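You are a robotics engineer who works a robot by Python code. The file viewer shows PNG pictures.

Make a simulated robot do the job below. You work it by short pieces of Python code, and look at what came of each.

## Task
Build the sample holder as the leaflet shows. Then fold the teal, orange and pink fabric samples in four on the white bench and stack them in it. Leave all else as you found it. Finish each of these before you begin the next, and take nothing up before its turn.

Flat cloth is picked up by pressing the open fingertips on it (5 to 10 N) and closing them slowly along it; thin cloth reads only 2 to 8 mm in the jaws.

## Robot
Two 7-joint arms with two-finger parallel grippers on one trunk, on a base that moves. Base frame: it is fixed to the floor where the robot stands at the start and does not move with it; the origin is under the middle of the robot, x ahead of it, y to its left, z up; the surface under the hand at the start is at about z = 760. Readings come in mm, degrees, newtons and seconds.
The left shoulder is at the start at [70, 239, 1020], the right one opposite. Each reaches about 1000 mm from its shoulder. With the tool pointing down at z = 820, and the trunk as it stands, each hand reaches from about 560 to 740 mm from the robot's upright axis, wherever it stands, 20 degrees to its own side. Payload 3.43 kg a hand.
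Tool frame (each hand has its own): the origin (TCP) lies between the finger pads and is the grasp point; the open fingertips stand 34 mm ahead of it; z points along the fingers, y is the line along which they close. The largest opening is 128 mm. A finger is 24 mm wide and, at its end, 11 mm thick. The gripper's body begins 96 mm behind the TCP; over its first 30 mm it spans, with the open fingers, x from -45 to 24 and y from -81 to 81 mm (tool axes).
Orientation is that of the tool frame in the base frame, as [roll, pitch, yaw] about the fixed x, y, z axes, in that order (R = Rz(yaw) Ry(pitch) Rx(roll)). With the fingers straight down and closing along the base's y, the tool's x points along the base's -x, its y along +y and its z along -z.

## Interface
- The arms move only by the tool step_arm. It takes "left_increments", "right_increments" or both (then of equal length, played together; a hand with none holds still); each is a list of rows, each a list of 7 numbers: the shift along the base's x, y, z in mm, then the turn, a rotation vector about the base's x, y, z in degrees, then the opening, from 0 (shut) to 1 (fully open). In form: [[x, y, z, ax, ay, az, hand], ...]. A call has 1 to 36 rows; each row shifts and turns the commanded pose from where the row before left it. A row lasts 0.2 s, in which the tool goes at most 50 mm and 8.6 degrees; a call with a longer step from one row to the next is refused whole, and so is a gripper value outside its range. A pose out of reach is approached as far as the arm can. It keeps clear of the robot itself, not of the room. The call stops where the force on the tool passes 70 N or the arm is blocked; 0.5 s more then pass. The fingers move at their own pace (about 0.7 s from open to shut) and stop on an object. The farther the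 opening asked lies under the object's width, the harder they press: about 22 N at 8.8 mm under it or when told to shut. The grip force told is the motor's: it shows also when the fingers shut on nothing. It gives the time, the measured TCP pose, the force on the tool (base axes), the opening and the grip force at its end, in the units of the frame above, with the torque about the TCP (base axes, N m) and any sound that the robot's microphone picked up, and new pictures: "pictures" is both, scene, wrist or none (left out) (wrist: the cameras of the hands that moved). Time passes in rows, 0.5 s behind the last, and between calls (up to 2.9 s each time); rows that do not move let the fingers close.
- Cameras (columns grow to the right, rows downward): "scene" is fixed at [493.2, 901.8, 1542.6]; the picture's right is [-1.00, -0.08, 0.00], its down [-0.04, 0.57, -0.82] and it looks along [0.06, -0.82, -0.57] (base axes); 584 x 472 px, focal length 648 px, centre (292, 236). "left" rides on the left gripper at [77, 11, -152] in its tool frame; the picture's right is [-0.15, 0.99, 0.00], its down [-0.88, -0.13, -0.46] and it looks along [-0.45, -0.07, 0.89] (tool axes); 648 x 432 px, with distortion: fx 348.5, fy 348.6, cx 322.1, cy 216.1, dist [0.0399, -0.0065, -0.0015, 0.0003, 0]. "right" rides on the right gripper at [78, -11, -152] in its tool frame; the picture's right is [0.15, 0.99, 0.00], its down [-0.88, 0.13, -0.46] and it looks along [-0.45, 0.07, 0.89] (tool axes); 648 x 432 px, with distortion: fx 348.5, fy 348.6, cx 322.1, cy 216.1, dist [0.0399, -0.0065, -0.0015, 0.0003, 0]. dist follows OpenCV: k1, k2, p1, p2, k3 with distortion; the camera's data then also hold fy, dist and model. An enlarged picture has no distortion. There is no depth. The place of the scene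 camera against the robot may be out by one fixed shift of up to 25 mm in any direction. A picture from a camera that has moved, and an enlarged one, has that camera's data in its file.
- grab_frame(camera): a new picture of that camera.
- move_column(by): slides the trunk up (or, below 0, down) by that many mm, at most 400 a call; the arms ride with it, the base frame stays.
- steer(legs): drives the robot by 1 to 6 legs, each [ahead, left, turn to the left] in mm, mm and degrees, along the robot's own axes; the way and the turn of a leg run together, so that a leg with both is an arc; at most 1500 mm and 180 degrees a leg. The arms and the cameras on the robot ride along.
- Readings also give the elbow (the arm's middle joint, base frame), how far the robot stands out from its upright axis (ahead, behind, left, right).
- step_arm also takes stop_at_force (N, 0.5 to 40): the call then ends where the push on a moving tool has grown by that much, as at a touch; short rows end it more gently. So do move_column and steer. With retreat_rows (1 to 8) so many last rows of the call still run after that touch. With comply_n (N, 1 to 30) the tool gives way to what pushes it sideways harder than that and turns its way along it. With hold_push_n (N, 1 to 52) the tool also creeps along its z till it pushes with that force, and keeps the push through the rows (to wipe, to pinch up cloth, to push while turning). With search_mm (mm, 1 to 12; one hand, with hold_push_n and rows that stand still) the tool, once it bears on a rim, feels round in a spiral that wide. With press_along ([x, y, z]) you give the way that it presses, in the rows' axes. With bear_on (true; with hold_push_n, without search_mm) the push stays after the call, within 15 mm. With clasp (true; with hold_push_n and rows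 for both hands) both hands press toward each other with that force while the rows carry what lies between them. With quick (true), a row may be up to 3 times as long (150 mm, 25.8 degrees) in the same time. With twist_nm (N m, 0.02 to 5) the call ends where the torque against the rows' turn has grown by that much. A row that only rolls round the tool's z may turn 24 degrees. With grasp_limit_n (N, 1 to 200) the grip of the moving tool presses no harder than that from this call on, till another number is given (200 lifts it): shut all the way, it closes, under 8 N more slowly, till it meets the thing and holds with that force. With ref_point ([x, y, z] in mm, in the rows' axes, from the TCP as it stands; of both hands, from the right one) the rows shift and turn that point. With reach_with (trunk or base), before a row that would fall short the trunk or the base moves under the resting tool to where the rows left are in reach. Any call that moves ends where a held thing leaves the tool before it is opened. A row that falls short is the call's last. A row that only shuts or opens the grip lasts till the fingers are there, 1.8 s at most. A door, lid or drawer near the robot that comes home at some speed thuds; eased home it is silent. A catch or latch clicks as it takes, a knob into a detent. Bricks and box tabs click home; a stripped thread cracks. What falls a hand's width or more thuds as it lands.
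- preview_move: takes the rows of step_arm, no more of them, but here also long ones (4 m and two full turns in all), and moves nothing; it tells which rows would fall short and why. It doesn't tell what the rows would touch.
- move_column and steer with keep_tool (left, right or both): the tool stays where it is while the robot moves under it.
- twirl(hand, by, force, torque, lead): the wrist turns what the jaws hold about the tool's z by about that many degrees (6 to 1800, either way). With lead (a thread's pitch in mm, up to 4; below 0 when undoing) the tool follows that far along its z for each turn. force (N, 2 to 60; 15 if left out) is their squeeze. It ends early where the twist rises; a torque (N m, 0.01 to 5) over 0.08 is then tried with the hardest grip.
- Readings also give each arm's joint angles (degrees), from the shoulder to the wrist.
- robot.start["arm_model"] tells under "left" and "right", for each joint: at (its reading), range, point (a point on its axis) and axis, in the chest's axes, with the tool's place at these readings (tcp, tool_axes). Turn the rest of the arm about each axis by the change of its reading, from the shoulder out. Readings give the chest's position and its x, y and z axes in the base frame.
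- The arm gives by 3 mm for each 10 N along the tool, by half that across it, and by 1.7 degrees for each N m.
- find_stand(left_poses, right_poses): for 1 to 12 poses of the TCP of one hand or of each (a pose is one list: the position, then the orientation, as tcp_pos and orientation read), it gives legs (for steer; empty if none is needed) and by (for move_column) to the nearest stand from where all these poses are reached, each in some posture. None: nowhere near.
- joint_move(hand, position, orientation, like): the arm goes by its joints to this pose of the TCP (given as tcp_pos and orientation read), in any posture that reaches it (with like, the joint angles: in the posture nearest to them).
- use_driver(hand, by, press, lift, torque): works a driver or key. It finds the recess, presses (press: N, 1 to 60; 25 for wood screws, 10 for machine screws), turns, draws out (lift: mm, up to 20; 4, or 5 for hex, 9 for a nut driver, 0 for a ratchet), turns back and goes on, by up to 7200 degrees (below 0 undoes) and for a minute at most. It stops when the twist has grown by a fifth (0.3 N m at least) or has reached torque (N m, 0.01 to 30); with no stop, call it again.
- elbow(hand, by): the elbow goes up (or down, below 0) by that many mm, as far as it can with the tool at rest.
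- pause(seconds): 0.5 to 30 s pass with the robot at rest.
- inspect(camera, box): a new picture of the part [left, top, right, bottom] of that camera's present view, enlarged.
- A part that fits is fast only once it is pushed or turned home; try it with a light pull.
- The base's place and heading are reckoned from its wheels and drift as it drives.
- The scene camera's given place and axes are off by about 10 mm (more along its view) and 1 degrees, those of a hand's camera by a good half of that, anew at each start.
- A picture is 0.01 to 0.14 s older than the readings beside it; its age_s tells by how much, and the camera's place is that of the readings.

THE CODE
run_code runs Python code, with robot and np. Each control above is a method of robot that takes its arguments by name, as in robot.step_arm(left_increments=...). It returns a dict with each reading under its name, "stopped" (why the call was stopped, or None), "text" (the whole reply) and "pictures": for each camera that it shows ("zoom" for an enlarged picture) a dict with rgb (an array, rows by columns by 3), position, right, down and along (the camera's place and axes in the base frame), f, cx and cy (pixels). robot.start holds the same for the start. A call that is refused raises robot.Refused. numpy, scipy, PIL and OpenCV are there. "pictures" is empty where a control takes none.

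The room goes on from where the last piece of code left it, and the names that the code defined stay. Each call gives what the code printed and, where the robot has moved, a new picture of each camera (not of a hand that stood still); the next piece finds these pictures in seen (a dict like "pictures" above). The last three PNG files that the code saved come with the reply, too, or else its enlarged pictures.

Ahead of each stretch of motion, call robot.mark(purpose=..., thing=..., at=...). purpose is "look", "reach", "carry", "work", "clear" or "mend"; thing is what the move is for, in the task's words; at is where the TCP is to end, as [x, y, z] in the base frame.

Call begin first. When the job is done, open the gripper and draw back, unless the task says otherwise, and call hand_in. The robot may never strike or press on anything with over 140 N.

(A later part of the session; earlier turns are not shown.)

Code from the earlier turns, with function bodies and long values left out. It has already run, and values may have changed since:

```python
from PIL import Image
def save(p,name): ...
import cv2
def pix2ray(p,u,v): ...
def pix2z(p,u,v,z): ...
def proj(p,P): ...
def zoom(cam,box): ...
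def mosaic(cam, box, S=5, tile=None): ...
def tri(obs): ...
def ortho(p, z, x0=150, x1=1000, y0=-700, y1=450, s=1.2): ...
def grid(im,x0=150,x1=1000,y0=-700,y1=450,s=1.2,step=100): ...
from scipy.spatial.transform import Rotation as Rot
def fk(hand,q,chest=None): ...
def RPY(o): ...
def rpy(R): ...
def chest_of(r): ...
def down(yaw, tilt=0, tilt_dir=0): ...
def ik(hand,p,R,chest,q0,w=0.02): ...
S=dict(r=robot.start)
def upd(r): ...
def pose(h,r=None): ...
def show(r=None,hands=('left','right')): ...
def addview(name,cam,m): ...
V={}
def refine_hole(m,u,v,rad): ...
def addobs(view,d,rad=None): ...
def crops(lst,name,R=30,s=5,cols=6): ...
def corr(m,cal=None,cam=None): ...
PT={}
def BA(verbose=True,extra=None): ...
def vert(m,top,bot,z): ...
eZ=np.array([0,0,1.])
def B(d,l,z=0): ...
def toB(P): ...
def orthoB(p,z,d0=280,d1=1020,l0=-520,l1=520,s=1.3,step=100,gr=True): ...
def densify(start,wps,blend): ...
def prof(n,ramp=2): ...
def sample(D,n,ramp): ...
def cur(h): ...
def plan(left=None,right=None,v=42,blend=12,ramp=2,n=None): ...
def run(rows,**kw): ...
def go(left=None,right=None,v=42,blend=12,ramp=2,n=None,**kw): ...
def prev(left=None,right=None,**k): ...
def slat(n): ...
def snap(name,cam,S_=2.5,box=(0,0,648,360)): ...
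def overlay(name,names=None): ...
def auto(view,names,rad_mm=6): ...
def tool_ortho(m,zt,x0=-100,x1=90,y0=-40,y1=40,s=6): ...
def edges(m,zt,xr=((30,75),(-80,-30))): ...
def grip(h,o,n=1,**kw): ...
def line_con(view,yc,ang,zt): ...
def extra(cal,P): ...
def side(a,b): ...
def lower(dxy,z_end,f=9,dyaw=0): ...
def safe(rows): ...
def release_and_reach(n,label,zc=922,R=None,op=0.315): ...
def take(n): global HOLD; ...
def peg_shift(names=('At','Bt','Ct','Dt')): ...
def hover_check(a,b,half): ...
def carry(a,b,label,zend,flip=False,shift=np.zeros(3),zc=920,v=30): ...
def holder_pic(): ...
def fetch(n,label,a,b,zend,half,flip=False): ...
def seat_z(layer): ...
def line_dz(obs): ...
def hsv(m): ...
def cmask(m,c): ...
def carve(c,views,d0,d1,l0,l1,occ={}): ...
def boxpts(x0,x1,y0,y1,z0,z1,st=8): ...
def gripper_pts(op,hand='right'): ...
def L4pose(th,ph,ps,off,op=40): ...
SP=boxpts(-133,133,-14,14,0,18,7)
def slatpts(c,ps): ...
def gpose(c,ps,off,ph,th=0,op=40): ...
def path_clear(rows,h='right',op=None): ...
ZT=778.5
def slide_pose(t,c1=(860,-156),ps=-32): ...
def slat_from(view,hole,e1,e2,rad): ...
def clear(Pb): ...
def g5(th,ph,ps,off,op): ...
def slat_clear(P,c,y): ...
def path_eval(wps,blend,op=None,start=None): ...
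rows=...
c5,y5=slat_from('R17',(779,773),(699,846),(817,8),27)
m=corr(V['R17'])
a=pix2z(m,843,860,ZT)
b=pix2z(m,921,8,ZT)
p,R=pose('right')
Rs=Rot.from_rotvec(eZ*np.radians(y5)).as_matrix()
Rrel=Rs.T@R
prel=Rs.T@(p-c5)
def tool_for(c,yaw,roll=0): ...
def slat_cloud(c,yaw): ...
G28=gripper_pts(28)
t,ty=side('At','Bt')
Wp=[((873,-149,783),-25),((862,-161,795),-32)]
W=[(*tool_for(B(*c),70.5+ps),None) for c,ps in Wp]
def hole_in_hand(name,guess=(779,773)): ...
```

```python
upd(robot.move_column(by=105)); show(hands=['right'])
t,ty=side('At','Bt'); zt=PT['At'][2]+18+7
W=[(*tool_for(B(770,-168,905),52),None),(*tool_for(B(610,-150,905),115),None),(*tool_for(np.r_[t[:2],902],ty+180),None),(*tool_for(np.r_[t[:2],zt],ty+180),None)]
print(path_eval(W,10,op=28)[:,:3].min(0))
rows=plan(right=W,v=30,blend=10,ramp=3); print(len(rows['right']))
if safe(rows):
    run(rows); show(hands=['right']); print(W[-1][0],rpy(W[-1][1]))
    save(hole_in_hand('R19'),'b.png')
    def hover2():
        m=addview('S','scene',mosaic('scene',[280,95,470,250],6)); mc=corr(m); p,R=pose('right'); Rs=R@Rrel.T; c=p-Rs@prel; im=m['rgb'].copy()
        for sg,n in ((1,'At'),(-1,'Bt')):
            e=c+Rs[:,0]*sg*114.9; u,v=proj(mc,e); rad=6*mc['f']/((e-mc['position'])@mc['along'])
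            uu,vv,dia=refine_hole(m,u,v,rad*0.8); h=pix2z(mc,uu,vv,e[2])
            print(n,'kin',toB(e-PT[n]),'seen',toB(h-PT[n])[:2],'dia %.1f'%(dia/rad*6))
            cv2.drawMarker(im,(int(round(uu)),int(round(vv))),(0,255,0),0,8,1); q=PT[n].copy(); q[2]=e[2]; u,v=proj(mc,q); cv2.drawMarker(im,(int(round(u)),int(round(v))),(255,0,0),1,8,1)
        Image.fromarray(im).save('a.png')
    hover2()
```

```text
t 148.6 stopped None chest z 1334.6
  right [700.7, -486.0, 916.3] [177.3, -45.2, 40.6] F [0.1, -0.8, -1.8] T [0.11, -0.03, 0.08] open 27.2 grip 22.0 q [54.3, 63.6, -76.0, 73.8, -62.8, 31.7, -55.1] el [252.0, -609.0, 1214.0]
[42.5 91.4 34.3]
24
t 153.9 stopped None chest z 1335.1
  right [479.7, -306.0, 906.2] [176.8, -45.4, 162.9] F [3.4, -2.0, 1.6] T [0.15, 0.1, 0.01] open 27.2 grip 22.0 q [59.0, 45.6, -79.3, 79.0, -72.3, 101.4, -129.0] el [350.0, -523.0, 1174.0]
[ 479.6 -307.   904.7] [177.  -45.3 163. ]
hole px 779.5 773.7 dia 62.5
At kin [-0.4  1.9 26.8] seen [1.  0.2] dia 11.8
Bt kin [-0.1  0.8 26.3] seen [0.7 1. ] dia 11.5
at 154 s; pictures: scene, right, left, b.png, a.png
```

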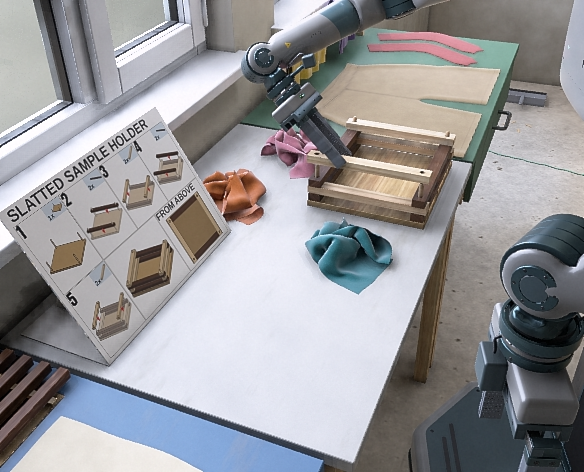

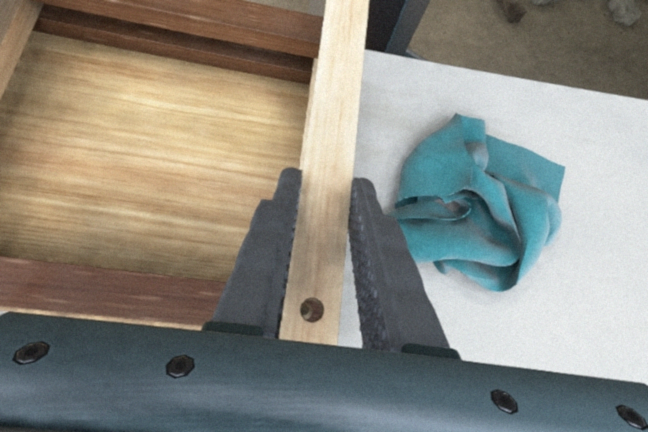

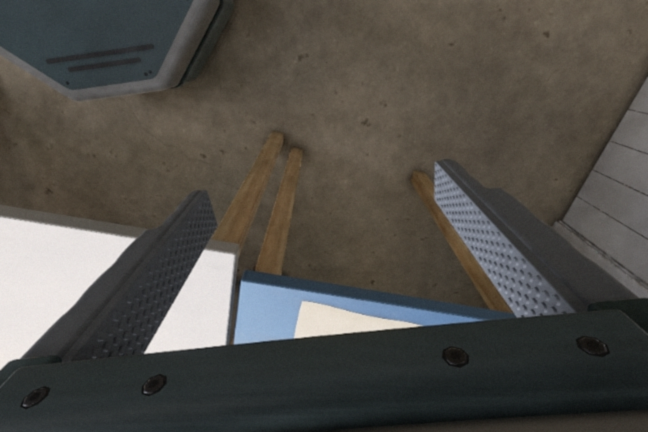

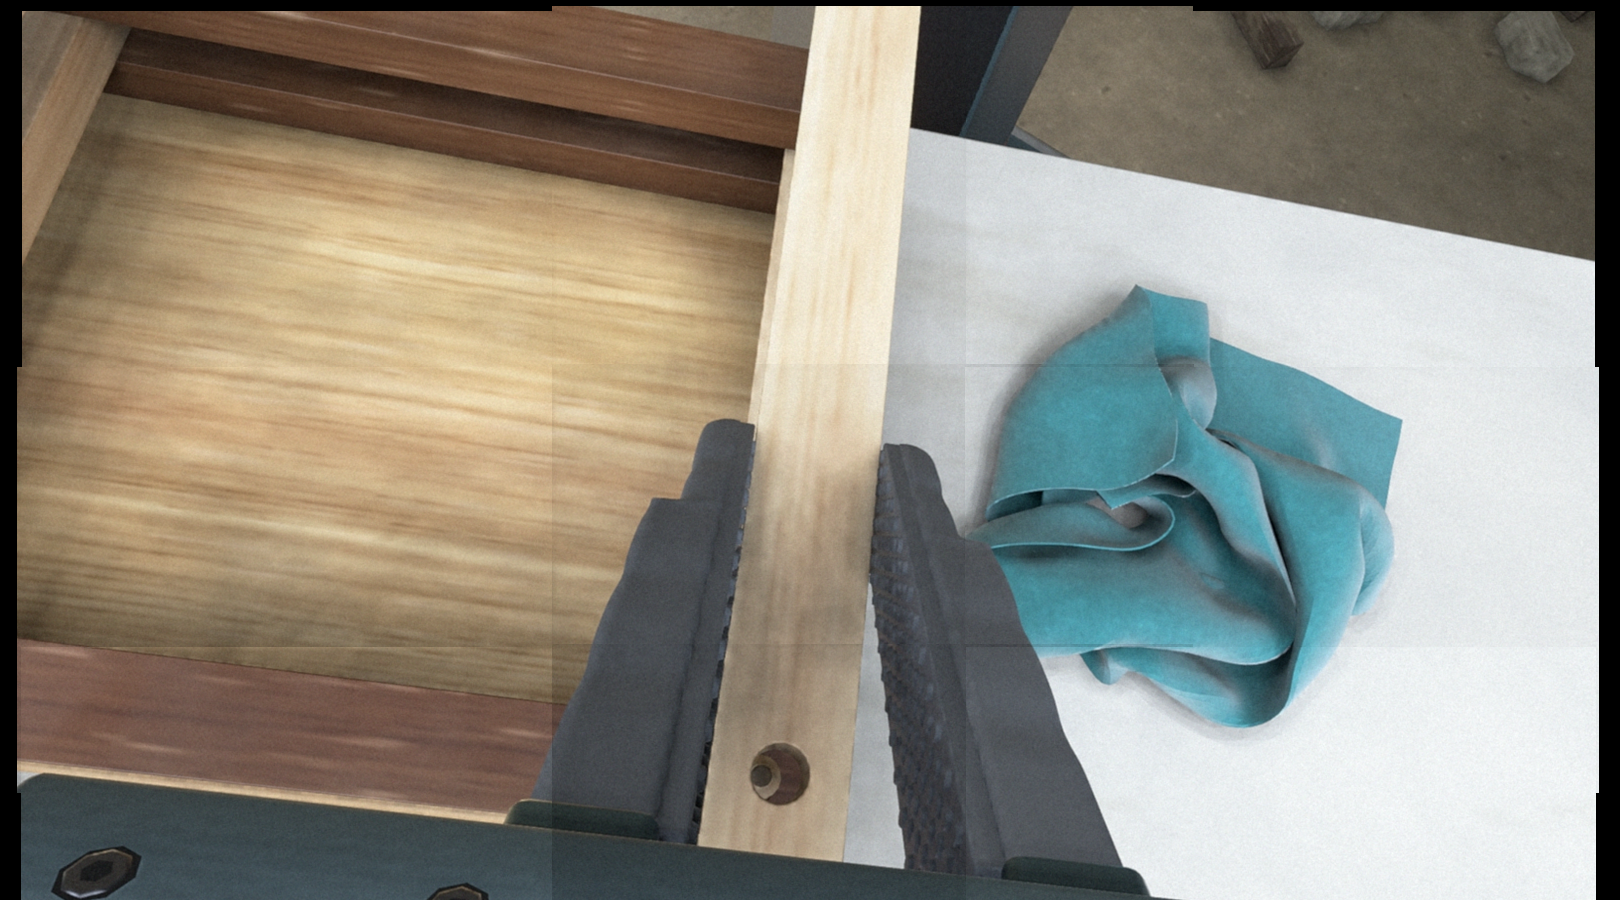

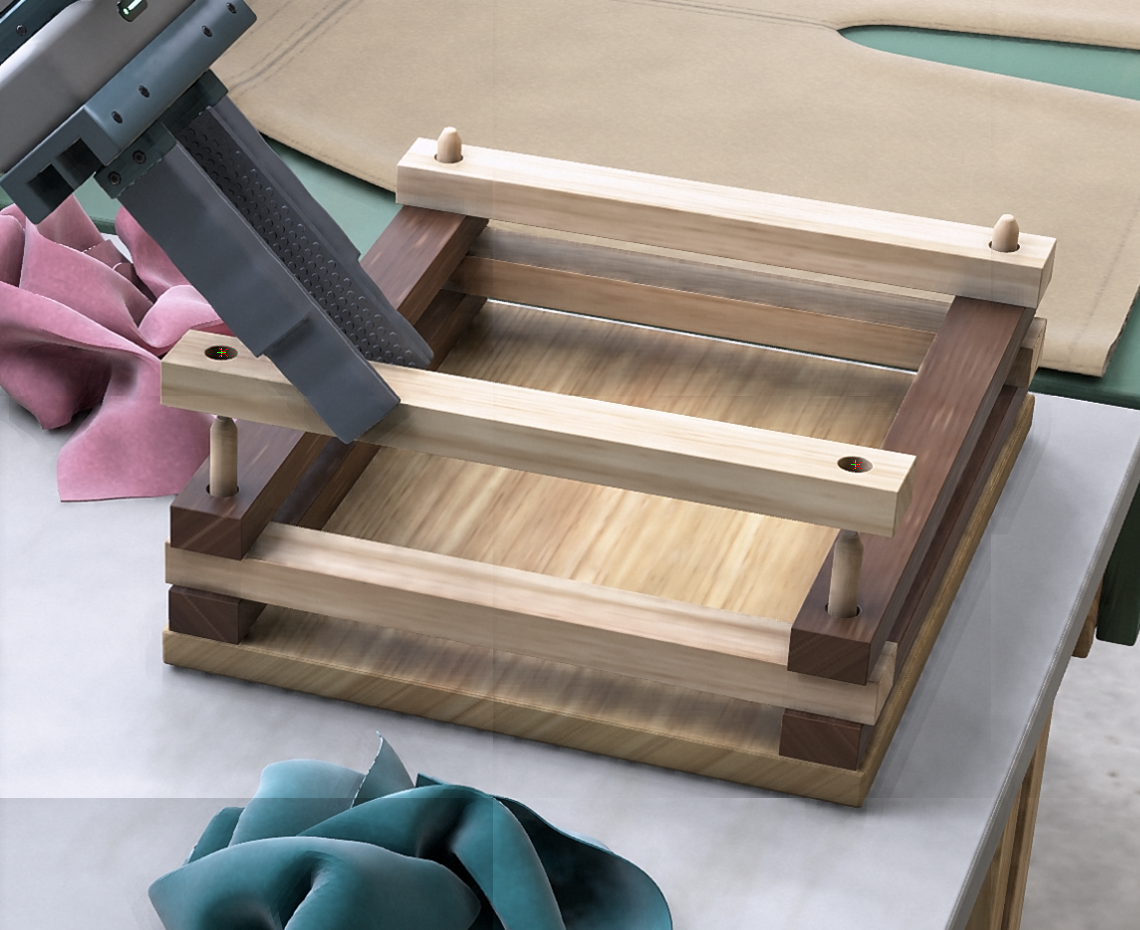

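```python
r=lower(B(-0.7,-1.4),866.0); show(hands=['right'])
holder_pic(); peg_shift()
save(snap('R20','right'),'b.png')
```

```text
t 156.2 stopped None chest z 1335.3
  right [478.4, -306.9, 867.4] [177.2, -45.5, 162.7] F [-2.2, -1.1, 5.2] T [-0.12, 0.09, 0.12] open 27.2 grip 21.5 q [56.5, 43.3, -80.1, 74.0, -74.5, 99.7, -132.7] el [352.0, -510.0, 1156.0]
At [0.1 1.9] 0.82; Bt [0.3 2.5] 0.77; Ct [0.3 0.1] 0.97; Dt [0.1 0.1] 0.97;
at 156 s; pictures: scene, right, a.png, b.png
```

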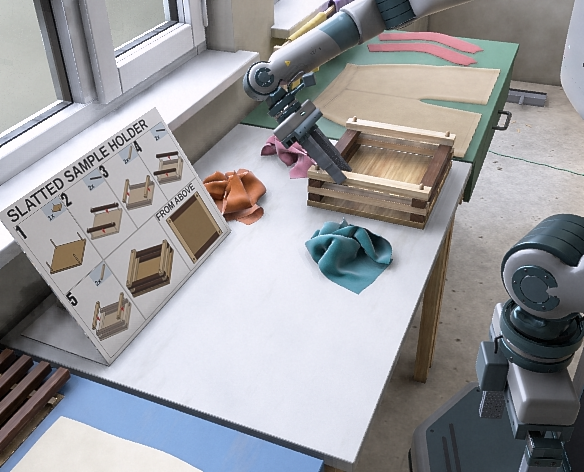

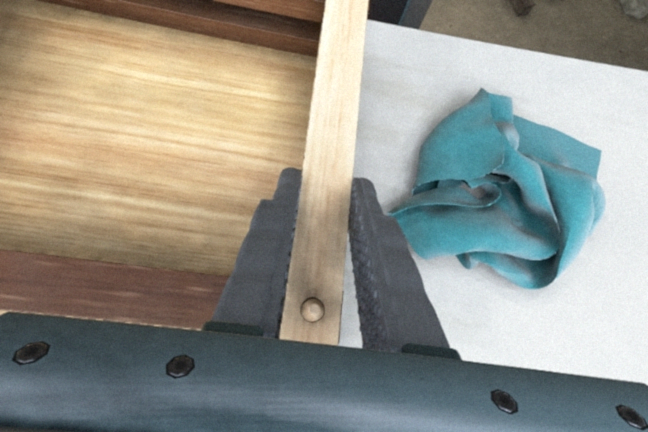

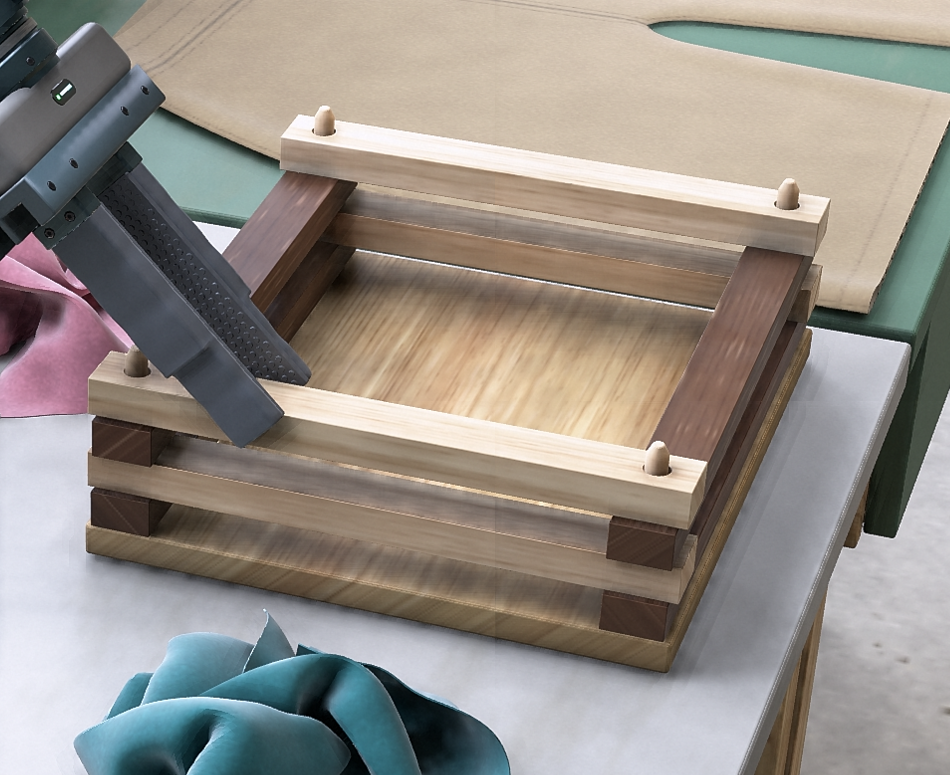

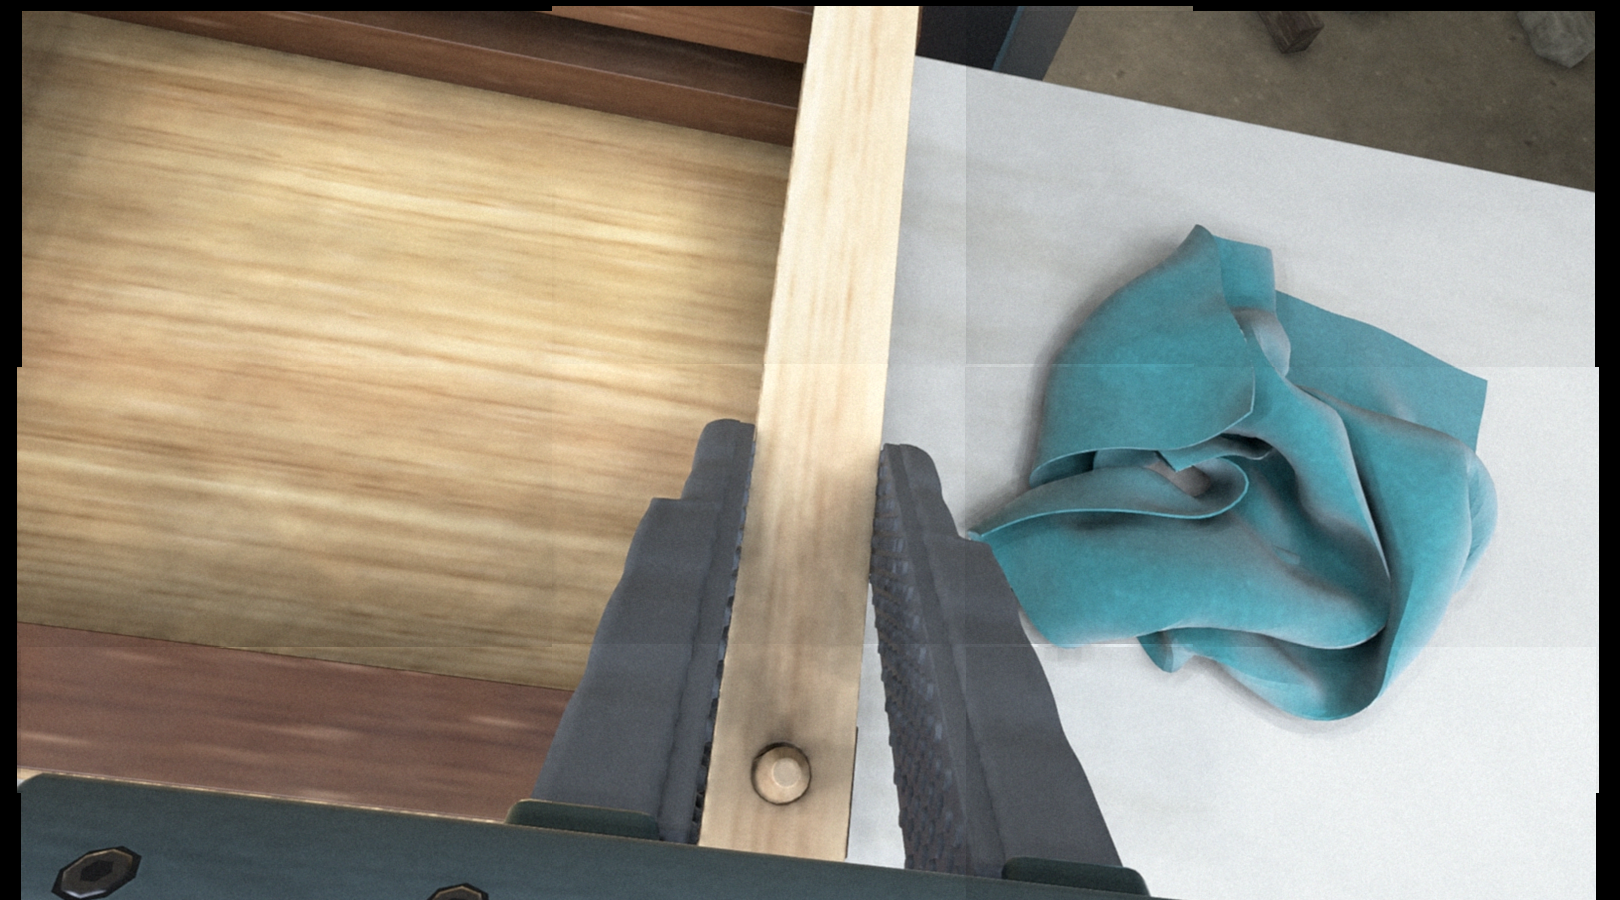

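```python
save(addview('T1','right',mosaic('right',[375,80,610,300],5)),'a.png')
def crop(view,box,s):
    l,t,r_,b=box; return cv2.resize(np.asarray(V[view]['rgb'])[t:b,l:r_],None,fx=s,fy=s,interpolation=cv2.INTER_CUBIC)
def bright(im,g=0.7): return (255*(im/255.)**g).astype('uint8')
Image.fromarray(bright(crop('R7',(170,0,740,620),2))).save('b.png')
Image.fromarray(bright(crop('R2',(710,0,1180,550),2.2))).save('c.png')
```

```text
at 156 s; pictures: a.png, b.png, c.png
```

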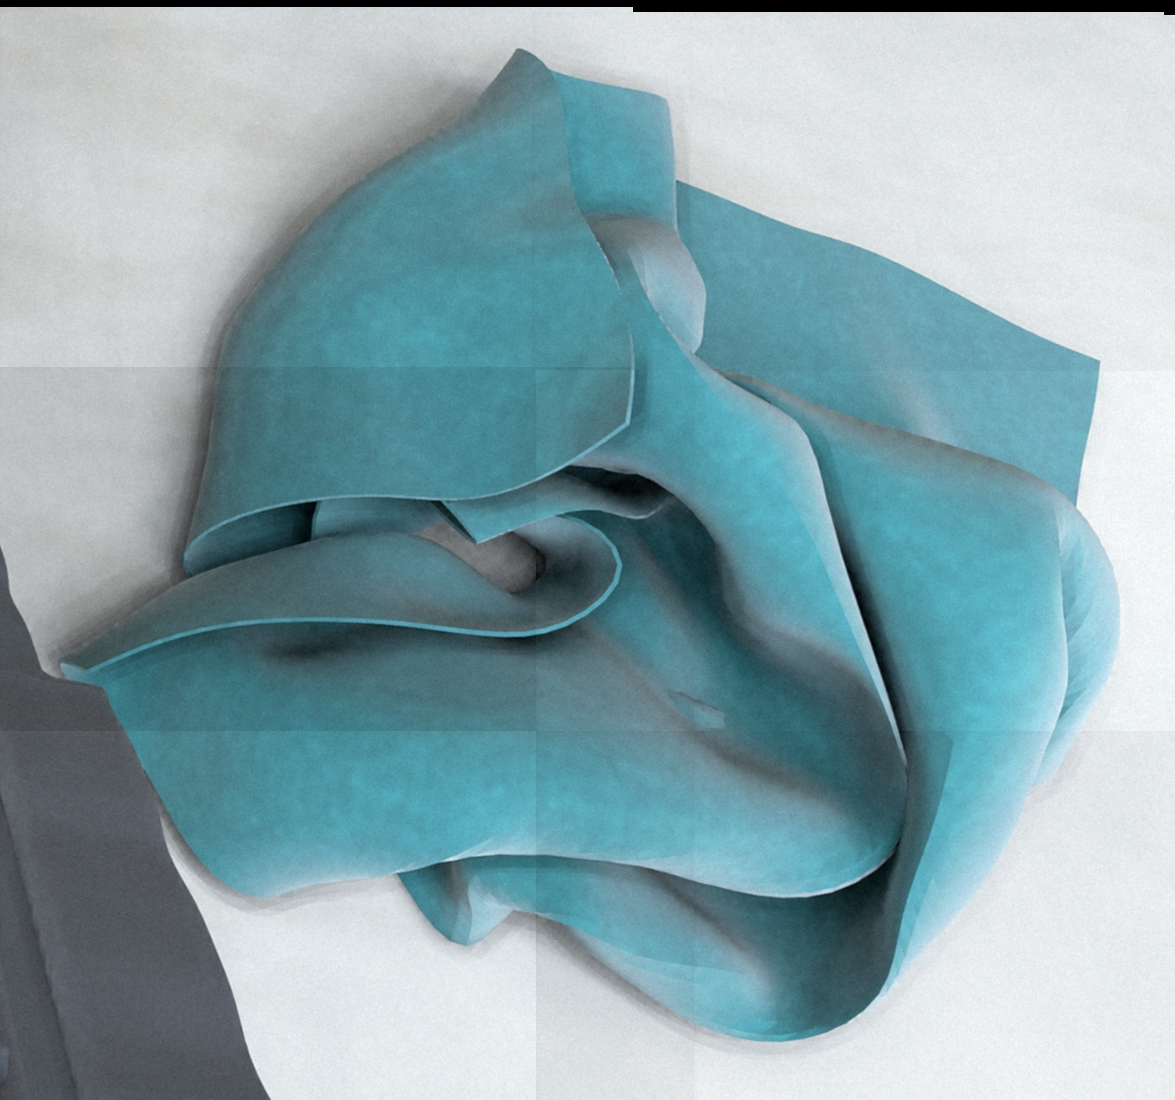

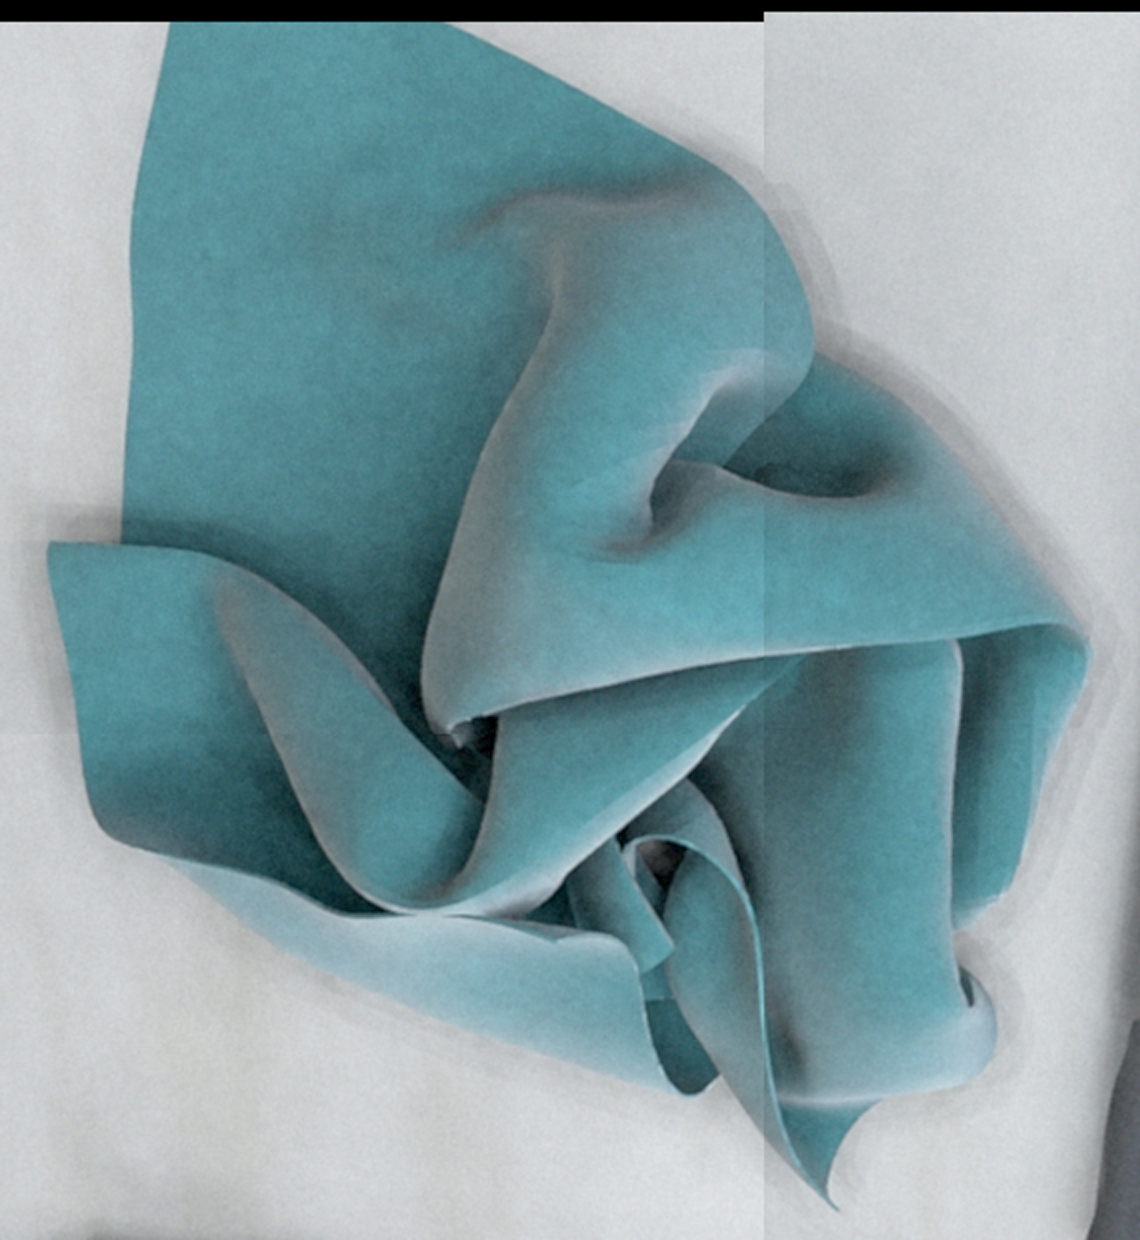

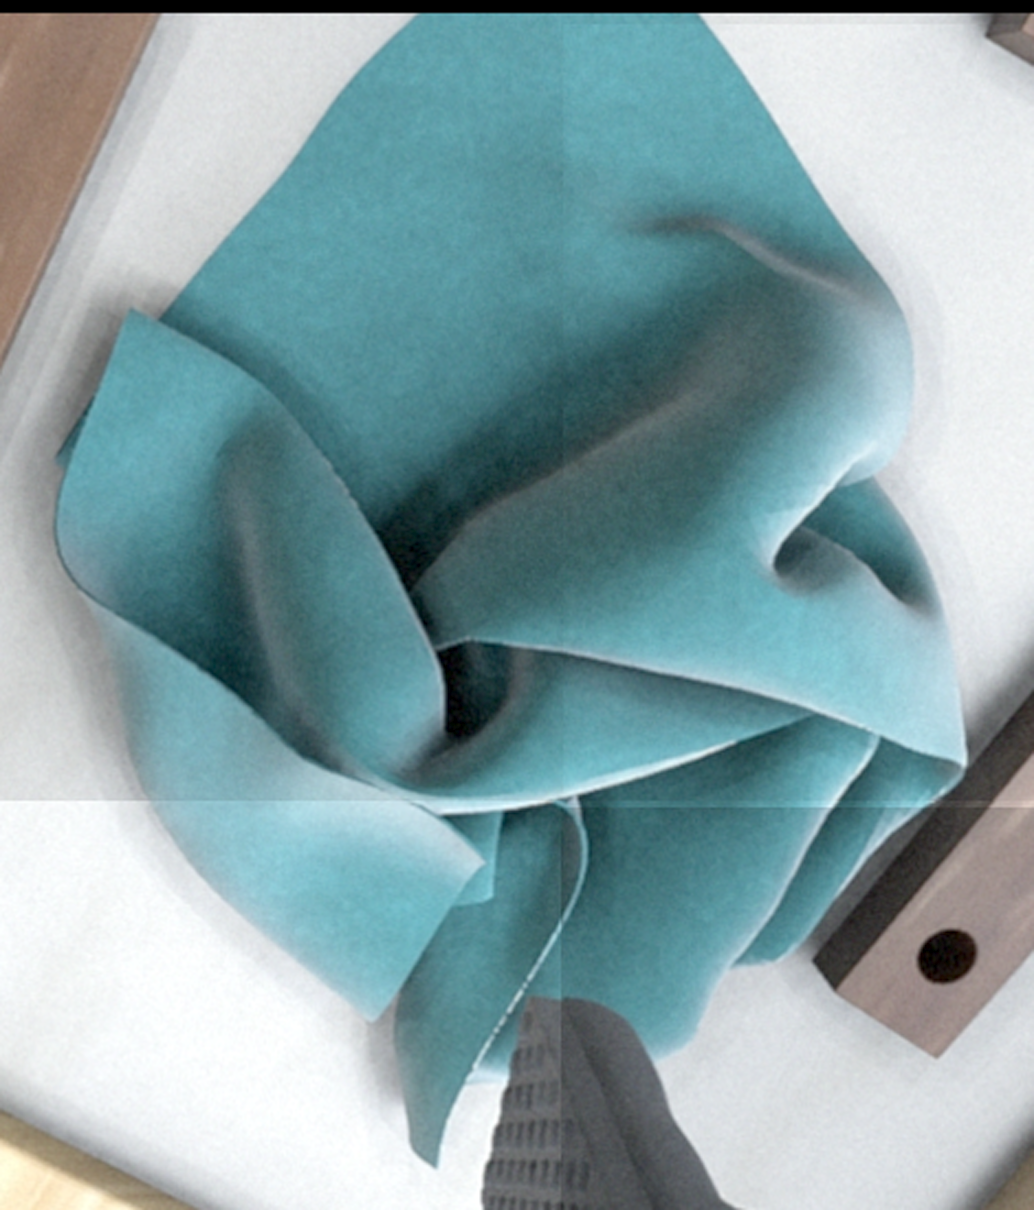

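```python
ZB=761.0
mT=corr(V['T1'])
C1=pix2z(mT,1100,361,762); Ea=pix2z(mT,960,294,762); Eb=pix2z(mT,1080,490,762)
print(toB(C1),toB(Ea),toB(Eb), toB(tri([(mT,1100,361),(corr(V['S1']),833,737)])[0]))
print('C3',[toB(x) if i==0 else x for i,x in enumerate(tri([(mT,629,425),(corr(V['R2']),710+485/2.2,863/2.2)]))])
print('C2',[toB(x) if i==0 else x for i,x in enumerate(tri([(mT,62,663),(corr(V['R2']),710+437/2.2,1168/2.2)]))])
def unit(v): return v/np.linalg.norm(v)
def angd(v): return float(np.degrees(np.arctan2(v[1],v[0])))
ea=unit(Ea-C1); eb=unit(Eb-C1); nb=np.cross(eZ,ea); nb*=np.sign(nb@eb); print(angd(ea),angd(eb),angd(nb))
OPc=30
gL=C1+ea*14+nb*(7+OPc/2); yawL=angd(ea)
hoverL=np.r_[gL[:2],ZB+34+14]
p,R=pose('right')
Rst=down(70.5,40,70.5); pst=B(520,-70,985)
WR=[(p-R[:,2]*45+[0,0,25],None,.34),(pst,Rst,.4)]
WL=[(B(370,300,930),down(210),.5),(np.r_[gL[:2],870],down(yawL),OPc/128),(hoverL,None,None)]
rows=plan(left=WL,right=WR,v=40); print(len(rows['left']),safe(rows))
print(toB(pst-Rst[:,2]*0),toB(hoverL))
```

```text
[410.  135.3 762. ] [400.7 106.9 762. ] [439.  126.7 762. ] [409.7 135.8 761.5]
C3 [array([475.7,  -2. , 816.4]), [0.30177475374507445, 0.3017747537450682]]
C2 [array([512.8, -71.2, 779.7]), [1.7993059995428622, 1.7993059995427318]]
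-127.7128085027888 -35.93491425987434 -37.71280850278882
18 True
[520. -70. 985.] [426.5 115.1 809. ]
at 156 s; pictures: scene
```

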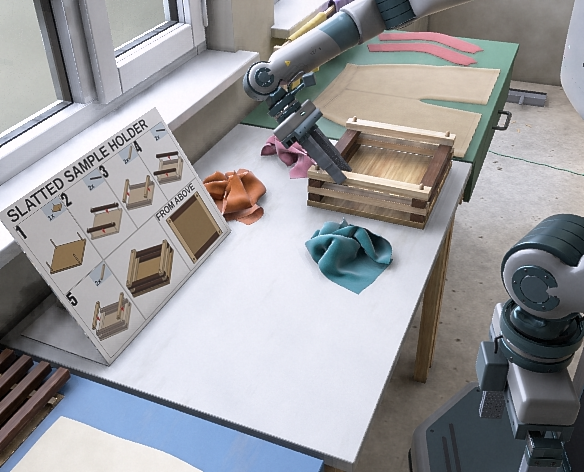

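```python
robot.mark(purpose='clear',thing='last light slat; the holder is built',at=[float(x) for x in pst]); grip('right',.34)
robot.mark(purpose='reach',thing='corner of the teal sample',at=[float(x) for x in hoverL-[0,0,14]])
go(left=WL,right=WR,v=40); show()
save(snap('La','left'),'a.png'); holder_pic(); save(V['S'],'b.png'); save(snap('Ra','right'),'a.png'); save(V['La'],'c.png')
```

```text
t 162.9 stopped None chest z 1334.3
  left [440.0, -33.7, 808.6] [-179.9, 0.0, -127.7] F [-1.1, 2.6, -0.6] T [-0.45, -0.29, 0.07] open 30.0 grip 0.0 q [54.5, 12.9, -93.4, 101.5, 53.5, -86.3, 143.2] el [415.0, 303.0, 1086.0]
  right [466.5, -240.1, 982.4] [179.4, -39.6, 71.0] F [-2.8, 0.1, -3.0] T [0.25, -0.53, -0.39] open 50.9 grip 0.0 q [50.6, 71.7, -74.2, 127.5, -99.9, 42.1, -21.4] el [203.0, -636.0, 1237.0]
at 163 s; pictures: scene, right, left, b.png, a.png, c.png
```

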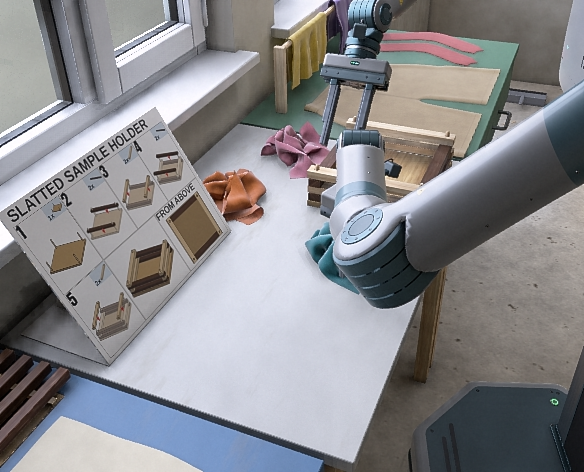

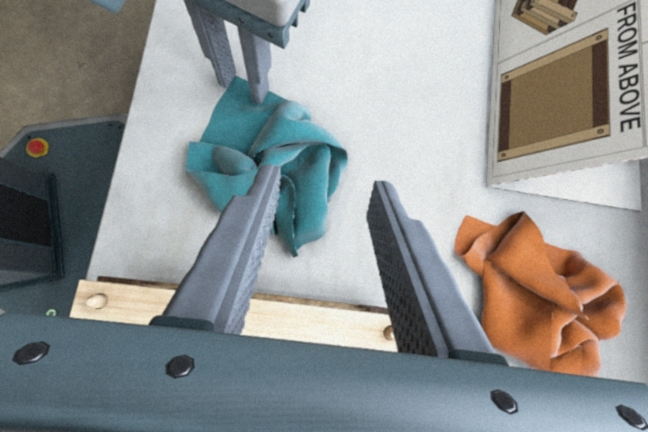

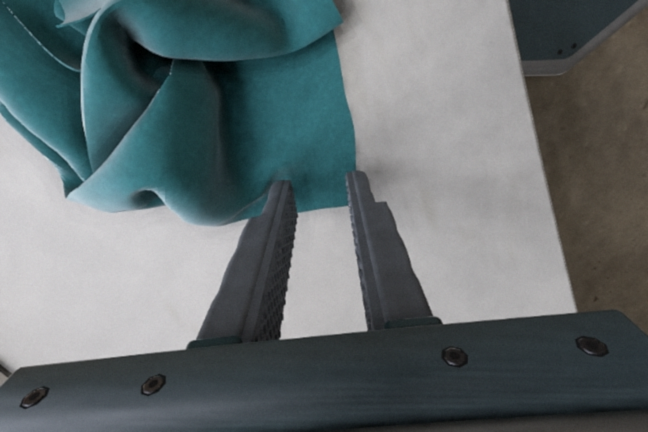

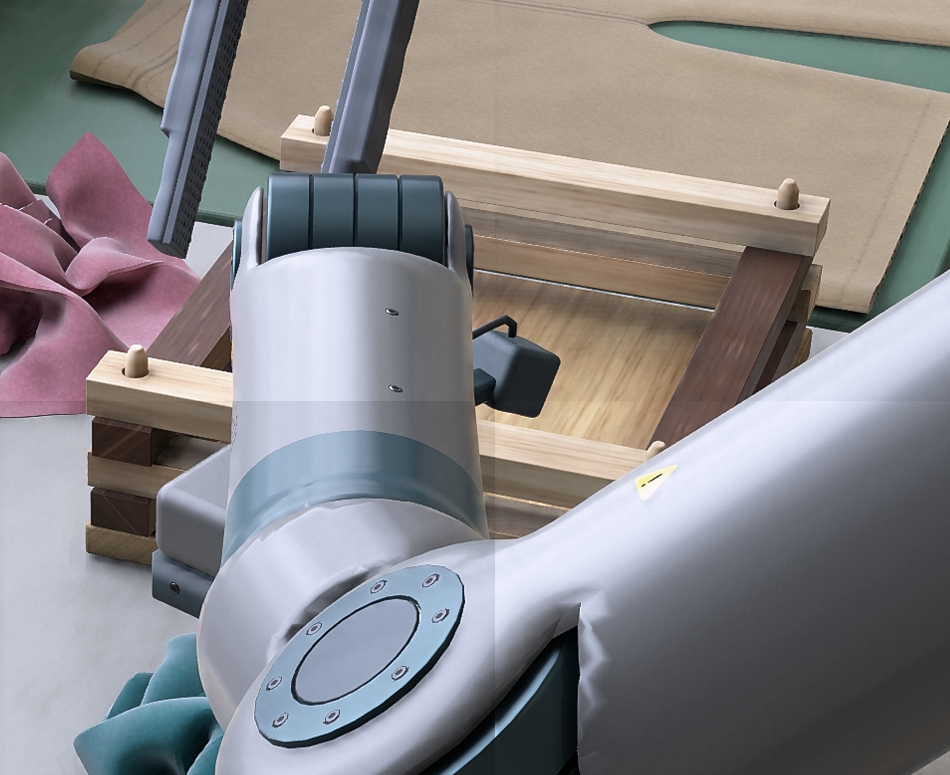

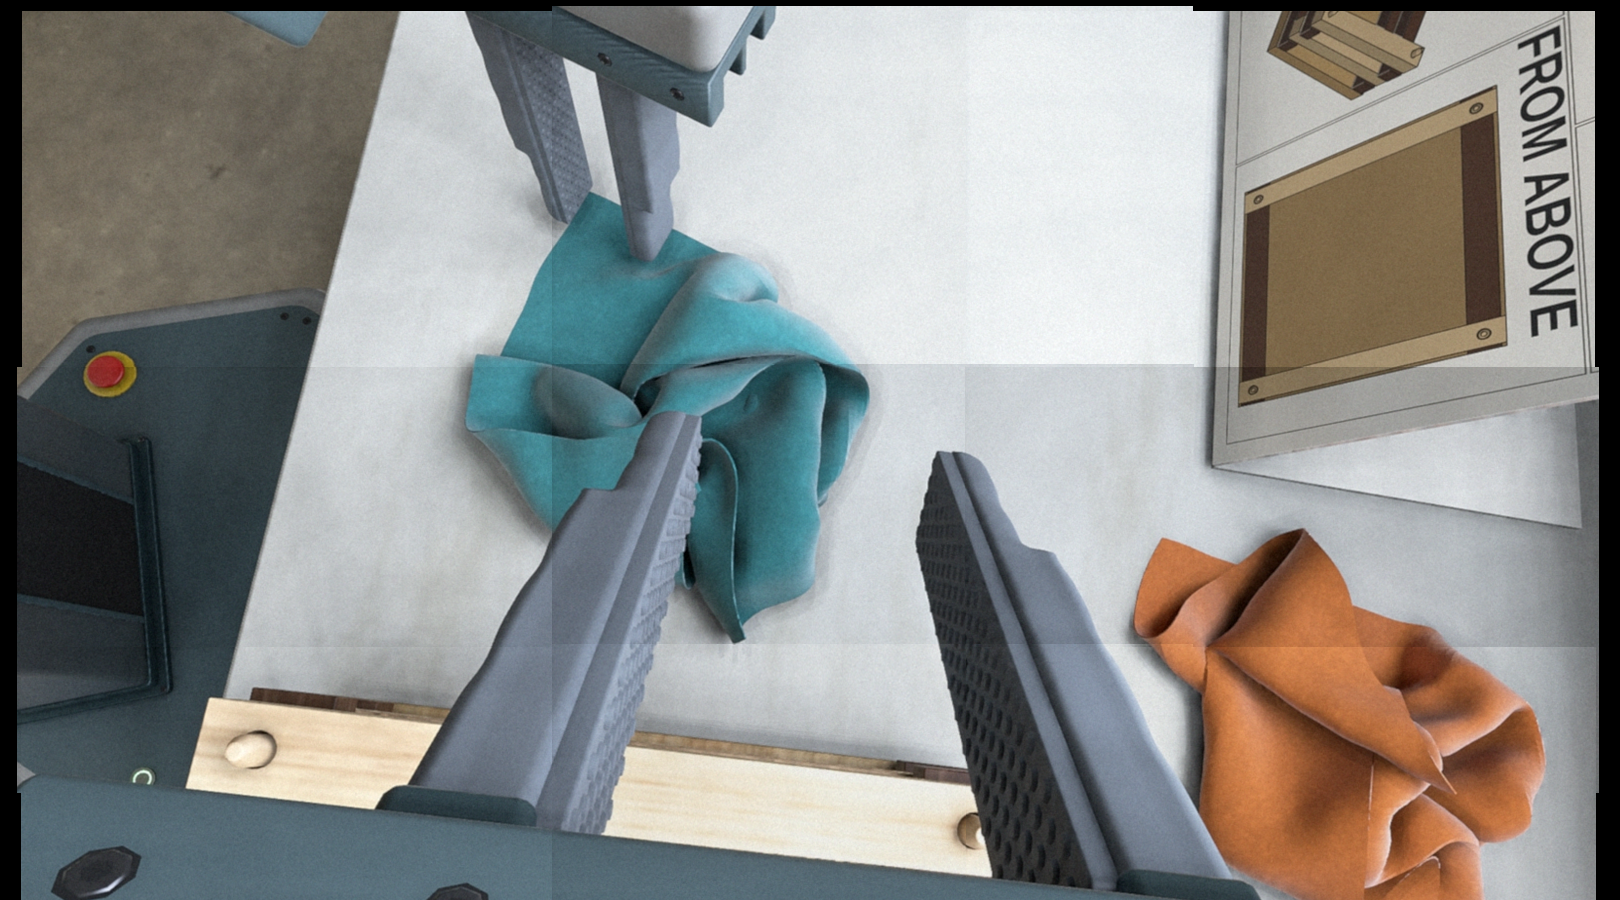

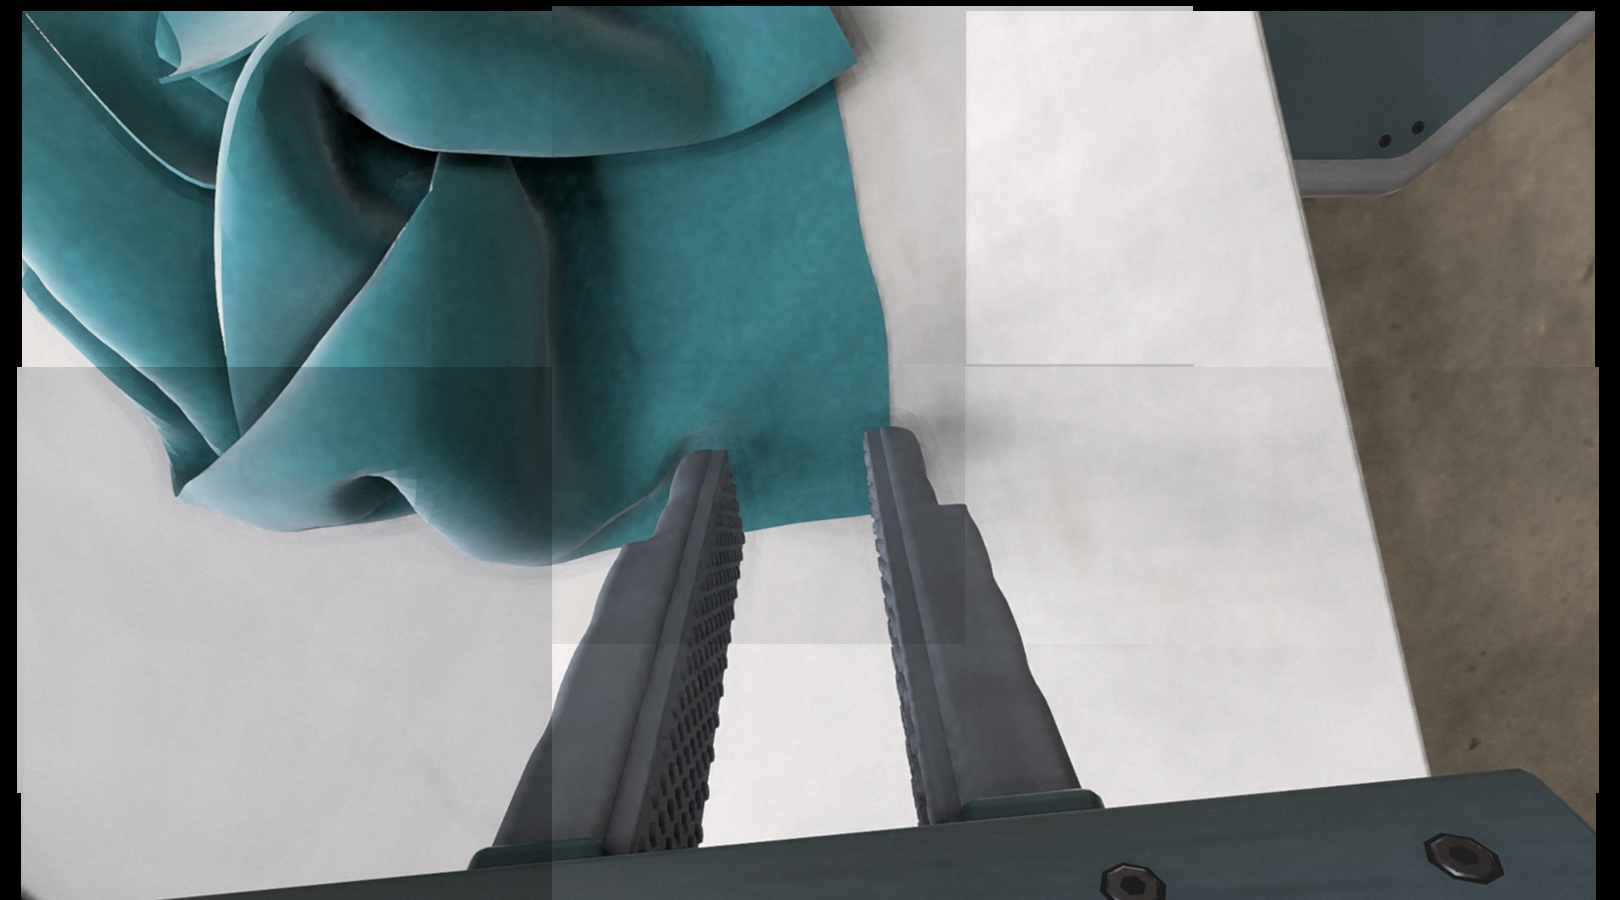

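```python
def pinch_rows(op,dz,wait=4,step=5):
    n=int(np.ceil(op/step))
    return np.array([[0,0,-dz,0,0,0,op/128]]+[[0,0,0,0,0,0,op/128]]*wait+[[0,0,0,0,0,0,op*(1-(i+1)/n)/128] for i in range(n)]+[[0,0,0,0,0,0,0]])
robot.mark(purpose='work',thing='pinch up the corner of the teal sample',at=[float(x) for x in hoverL-[0,0,14]])
r=run({'left':pinch_rows(30,10)},hold_push_n=7); show(hands=['left']); print(r['text'][-400:])
save(snap('Lb','left',4,(200,80,460,300)),'a.png'); save(snap('Rb','right',6,(170,30,330,140)),'b.png')
```

```text
t 165.6 stopped None chest z 1334.3
  left [440.6, -34.9, 794.4] [179.9, 0.1, -128.0] F [-1.0, 3.1, 7.1] T [-0.62, -0.25, 0.06] open 1.8 grip 21.9 q [53.4, 12.4, -93.7, 99.4, 52.6, -85.3, 141.8] el [410.0, 300.0, 1080.0]
 angles: [50.6, 71.7, -74.2, 127.5, -100.0, 42.1, -21.4]
right_elbow: [203.0, -636.0, 1237.0]
left joints allow a turn about the tool's z of: [340.0, -80.0]
trunk travel left (down, up): [-816.0, 124.0]
robot x, y, heading: [-1.3, -1.5, -0.2]
stands out: [510.0, 300.0, 360.0, 720.0]
chest position: [3.9, -2.3, 1334.3]
chest axes: [[1.0, 0.0, -0.0029], [0.0001, 1.0, 0.0017], [0.0029, -0.0017, 1.0]]
at 166 s; pictures: scene, left, a.png, b.png
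```

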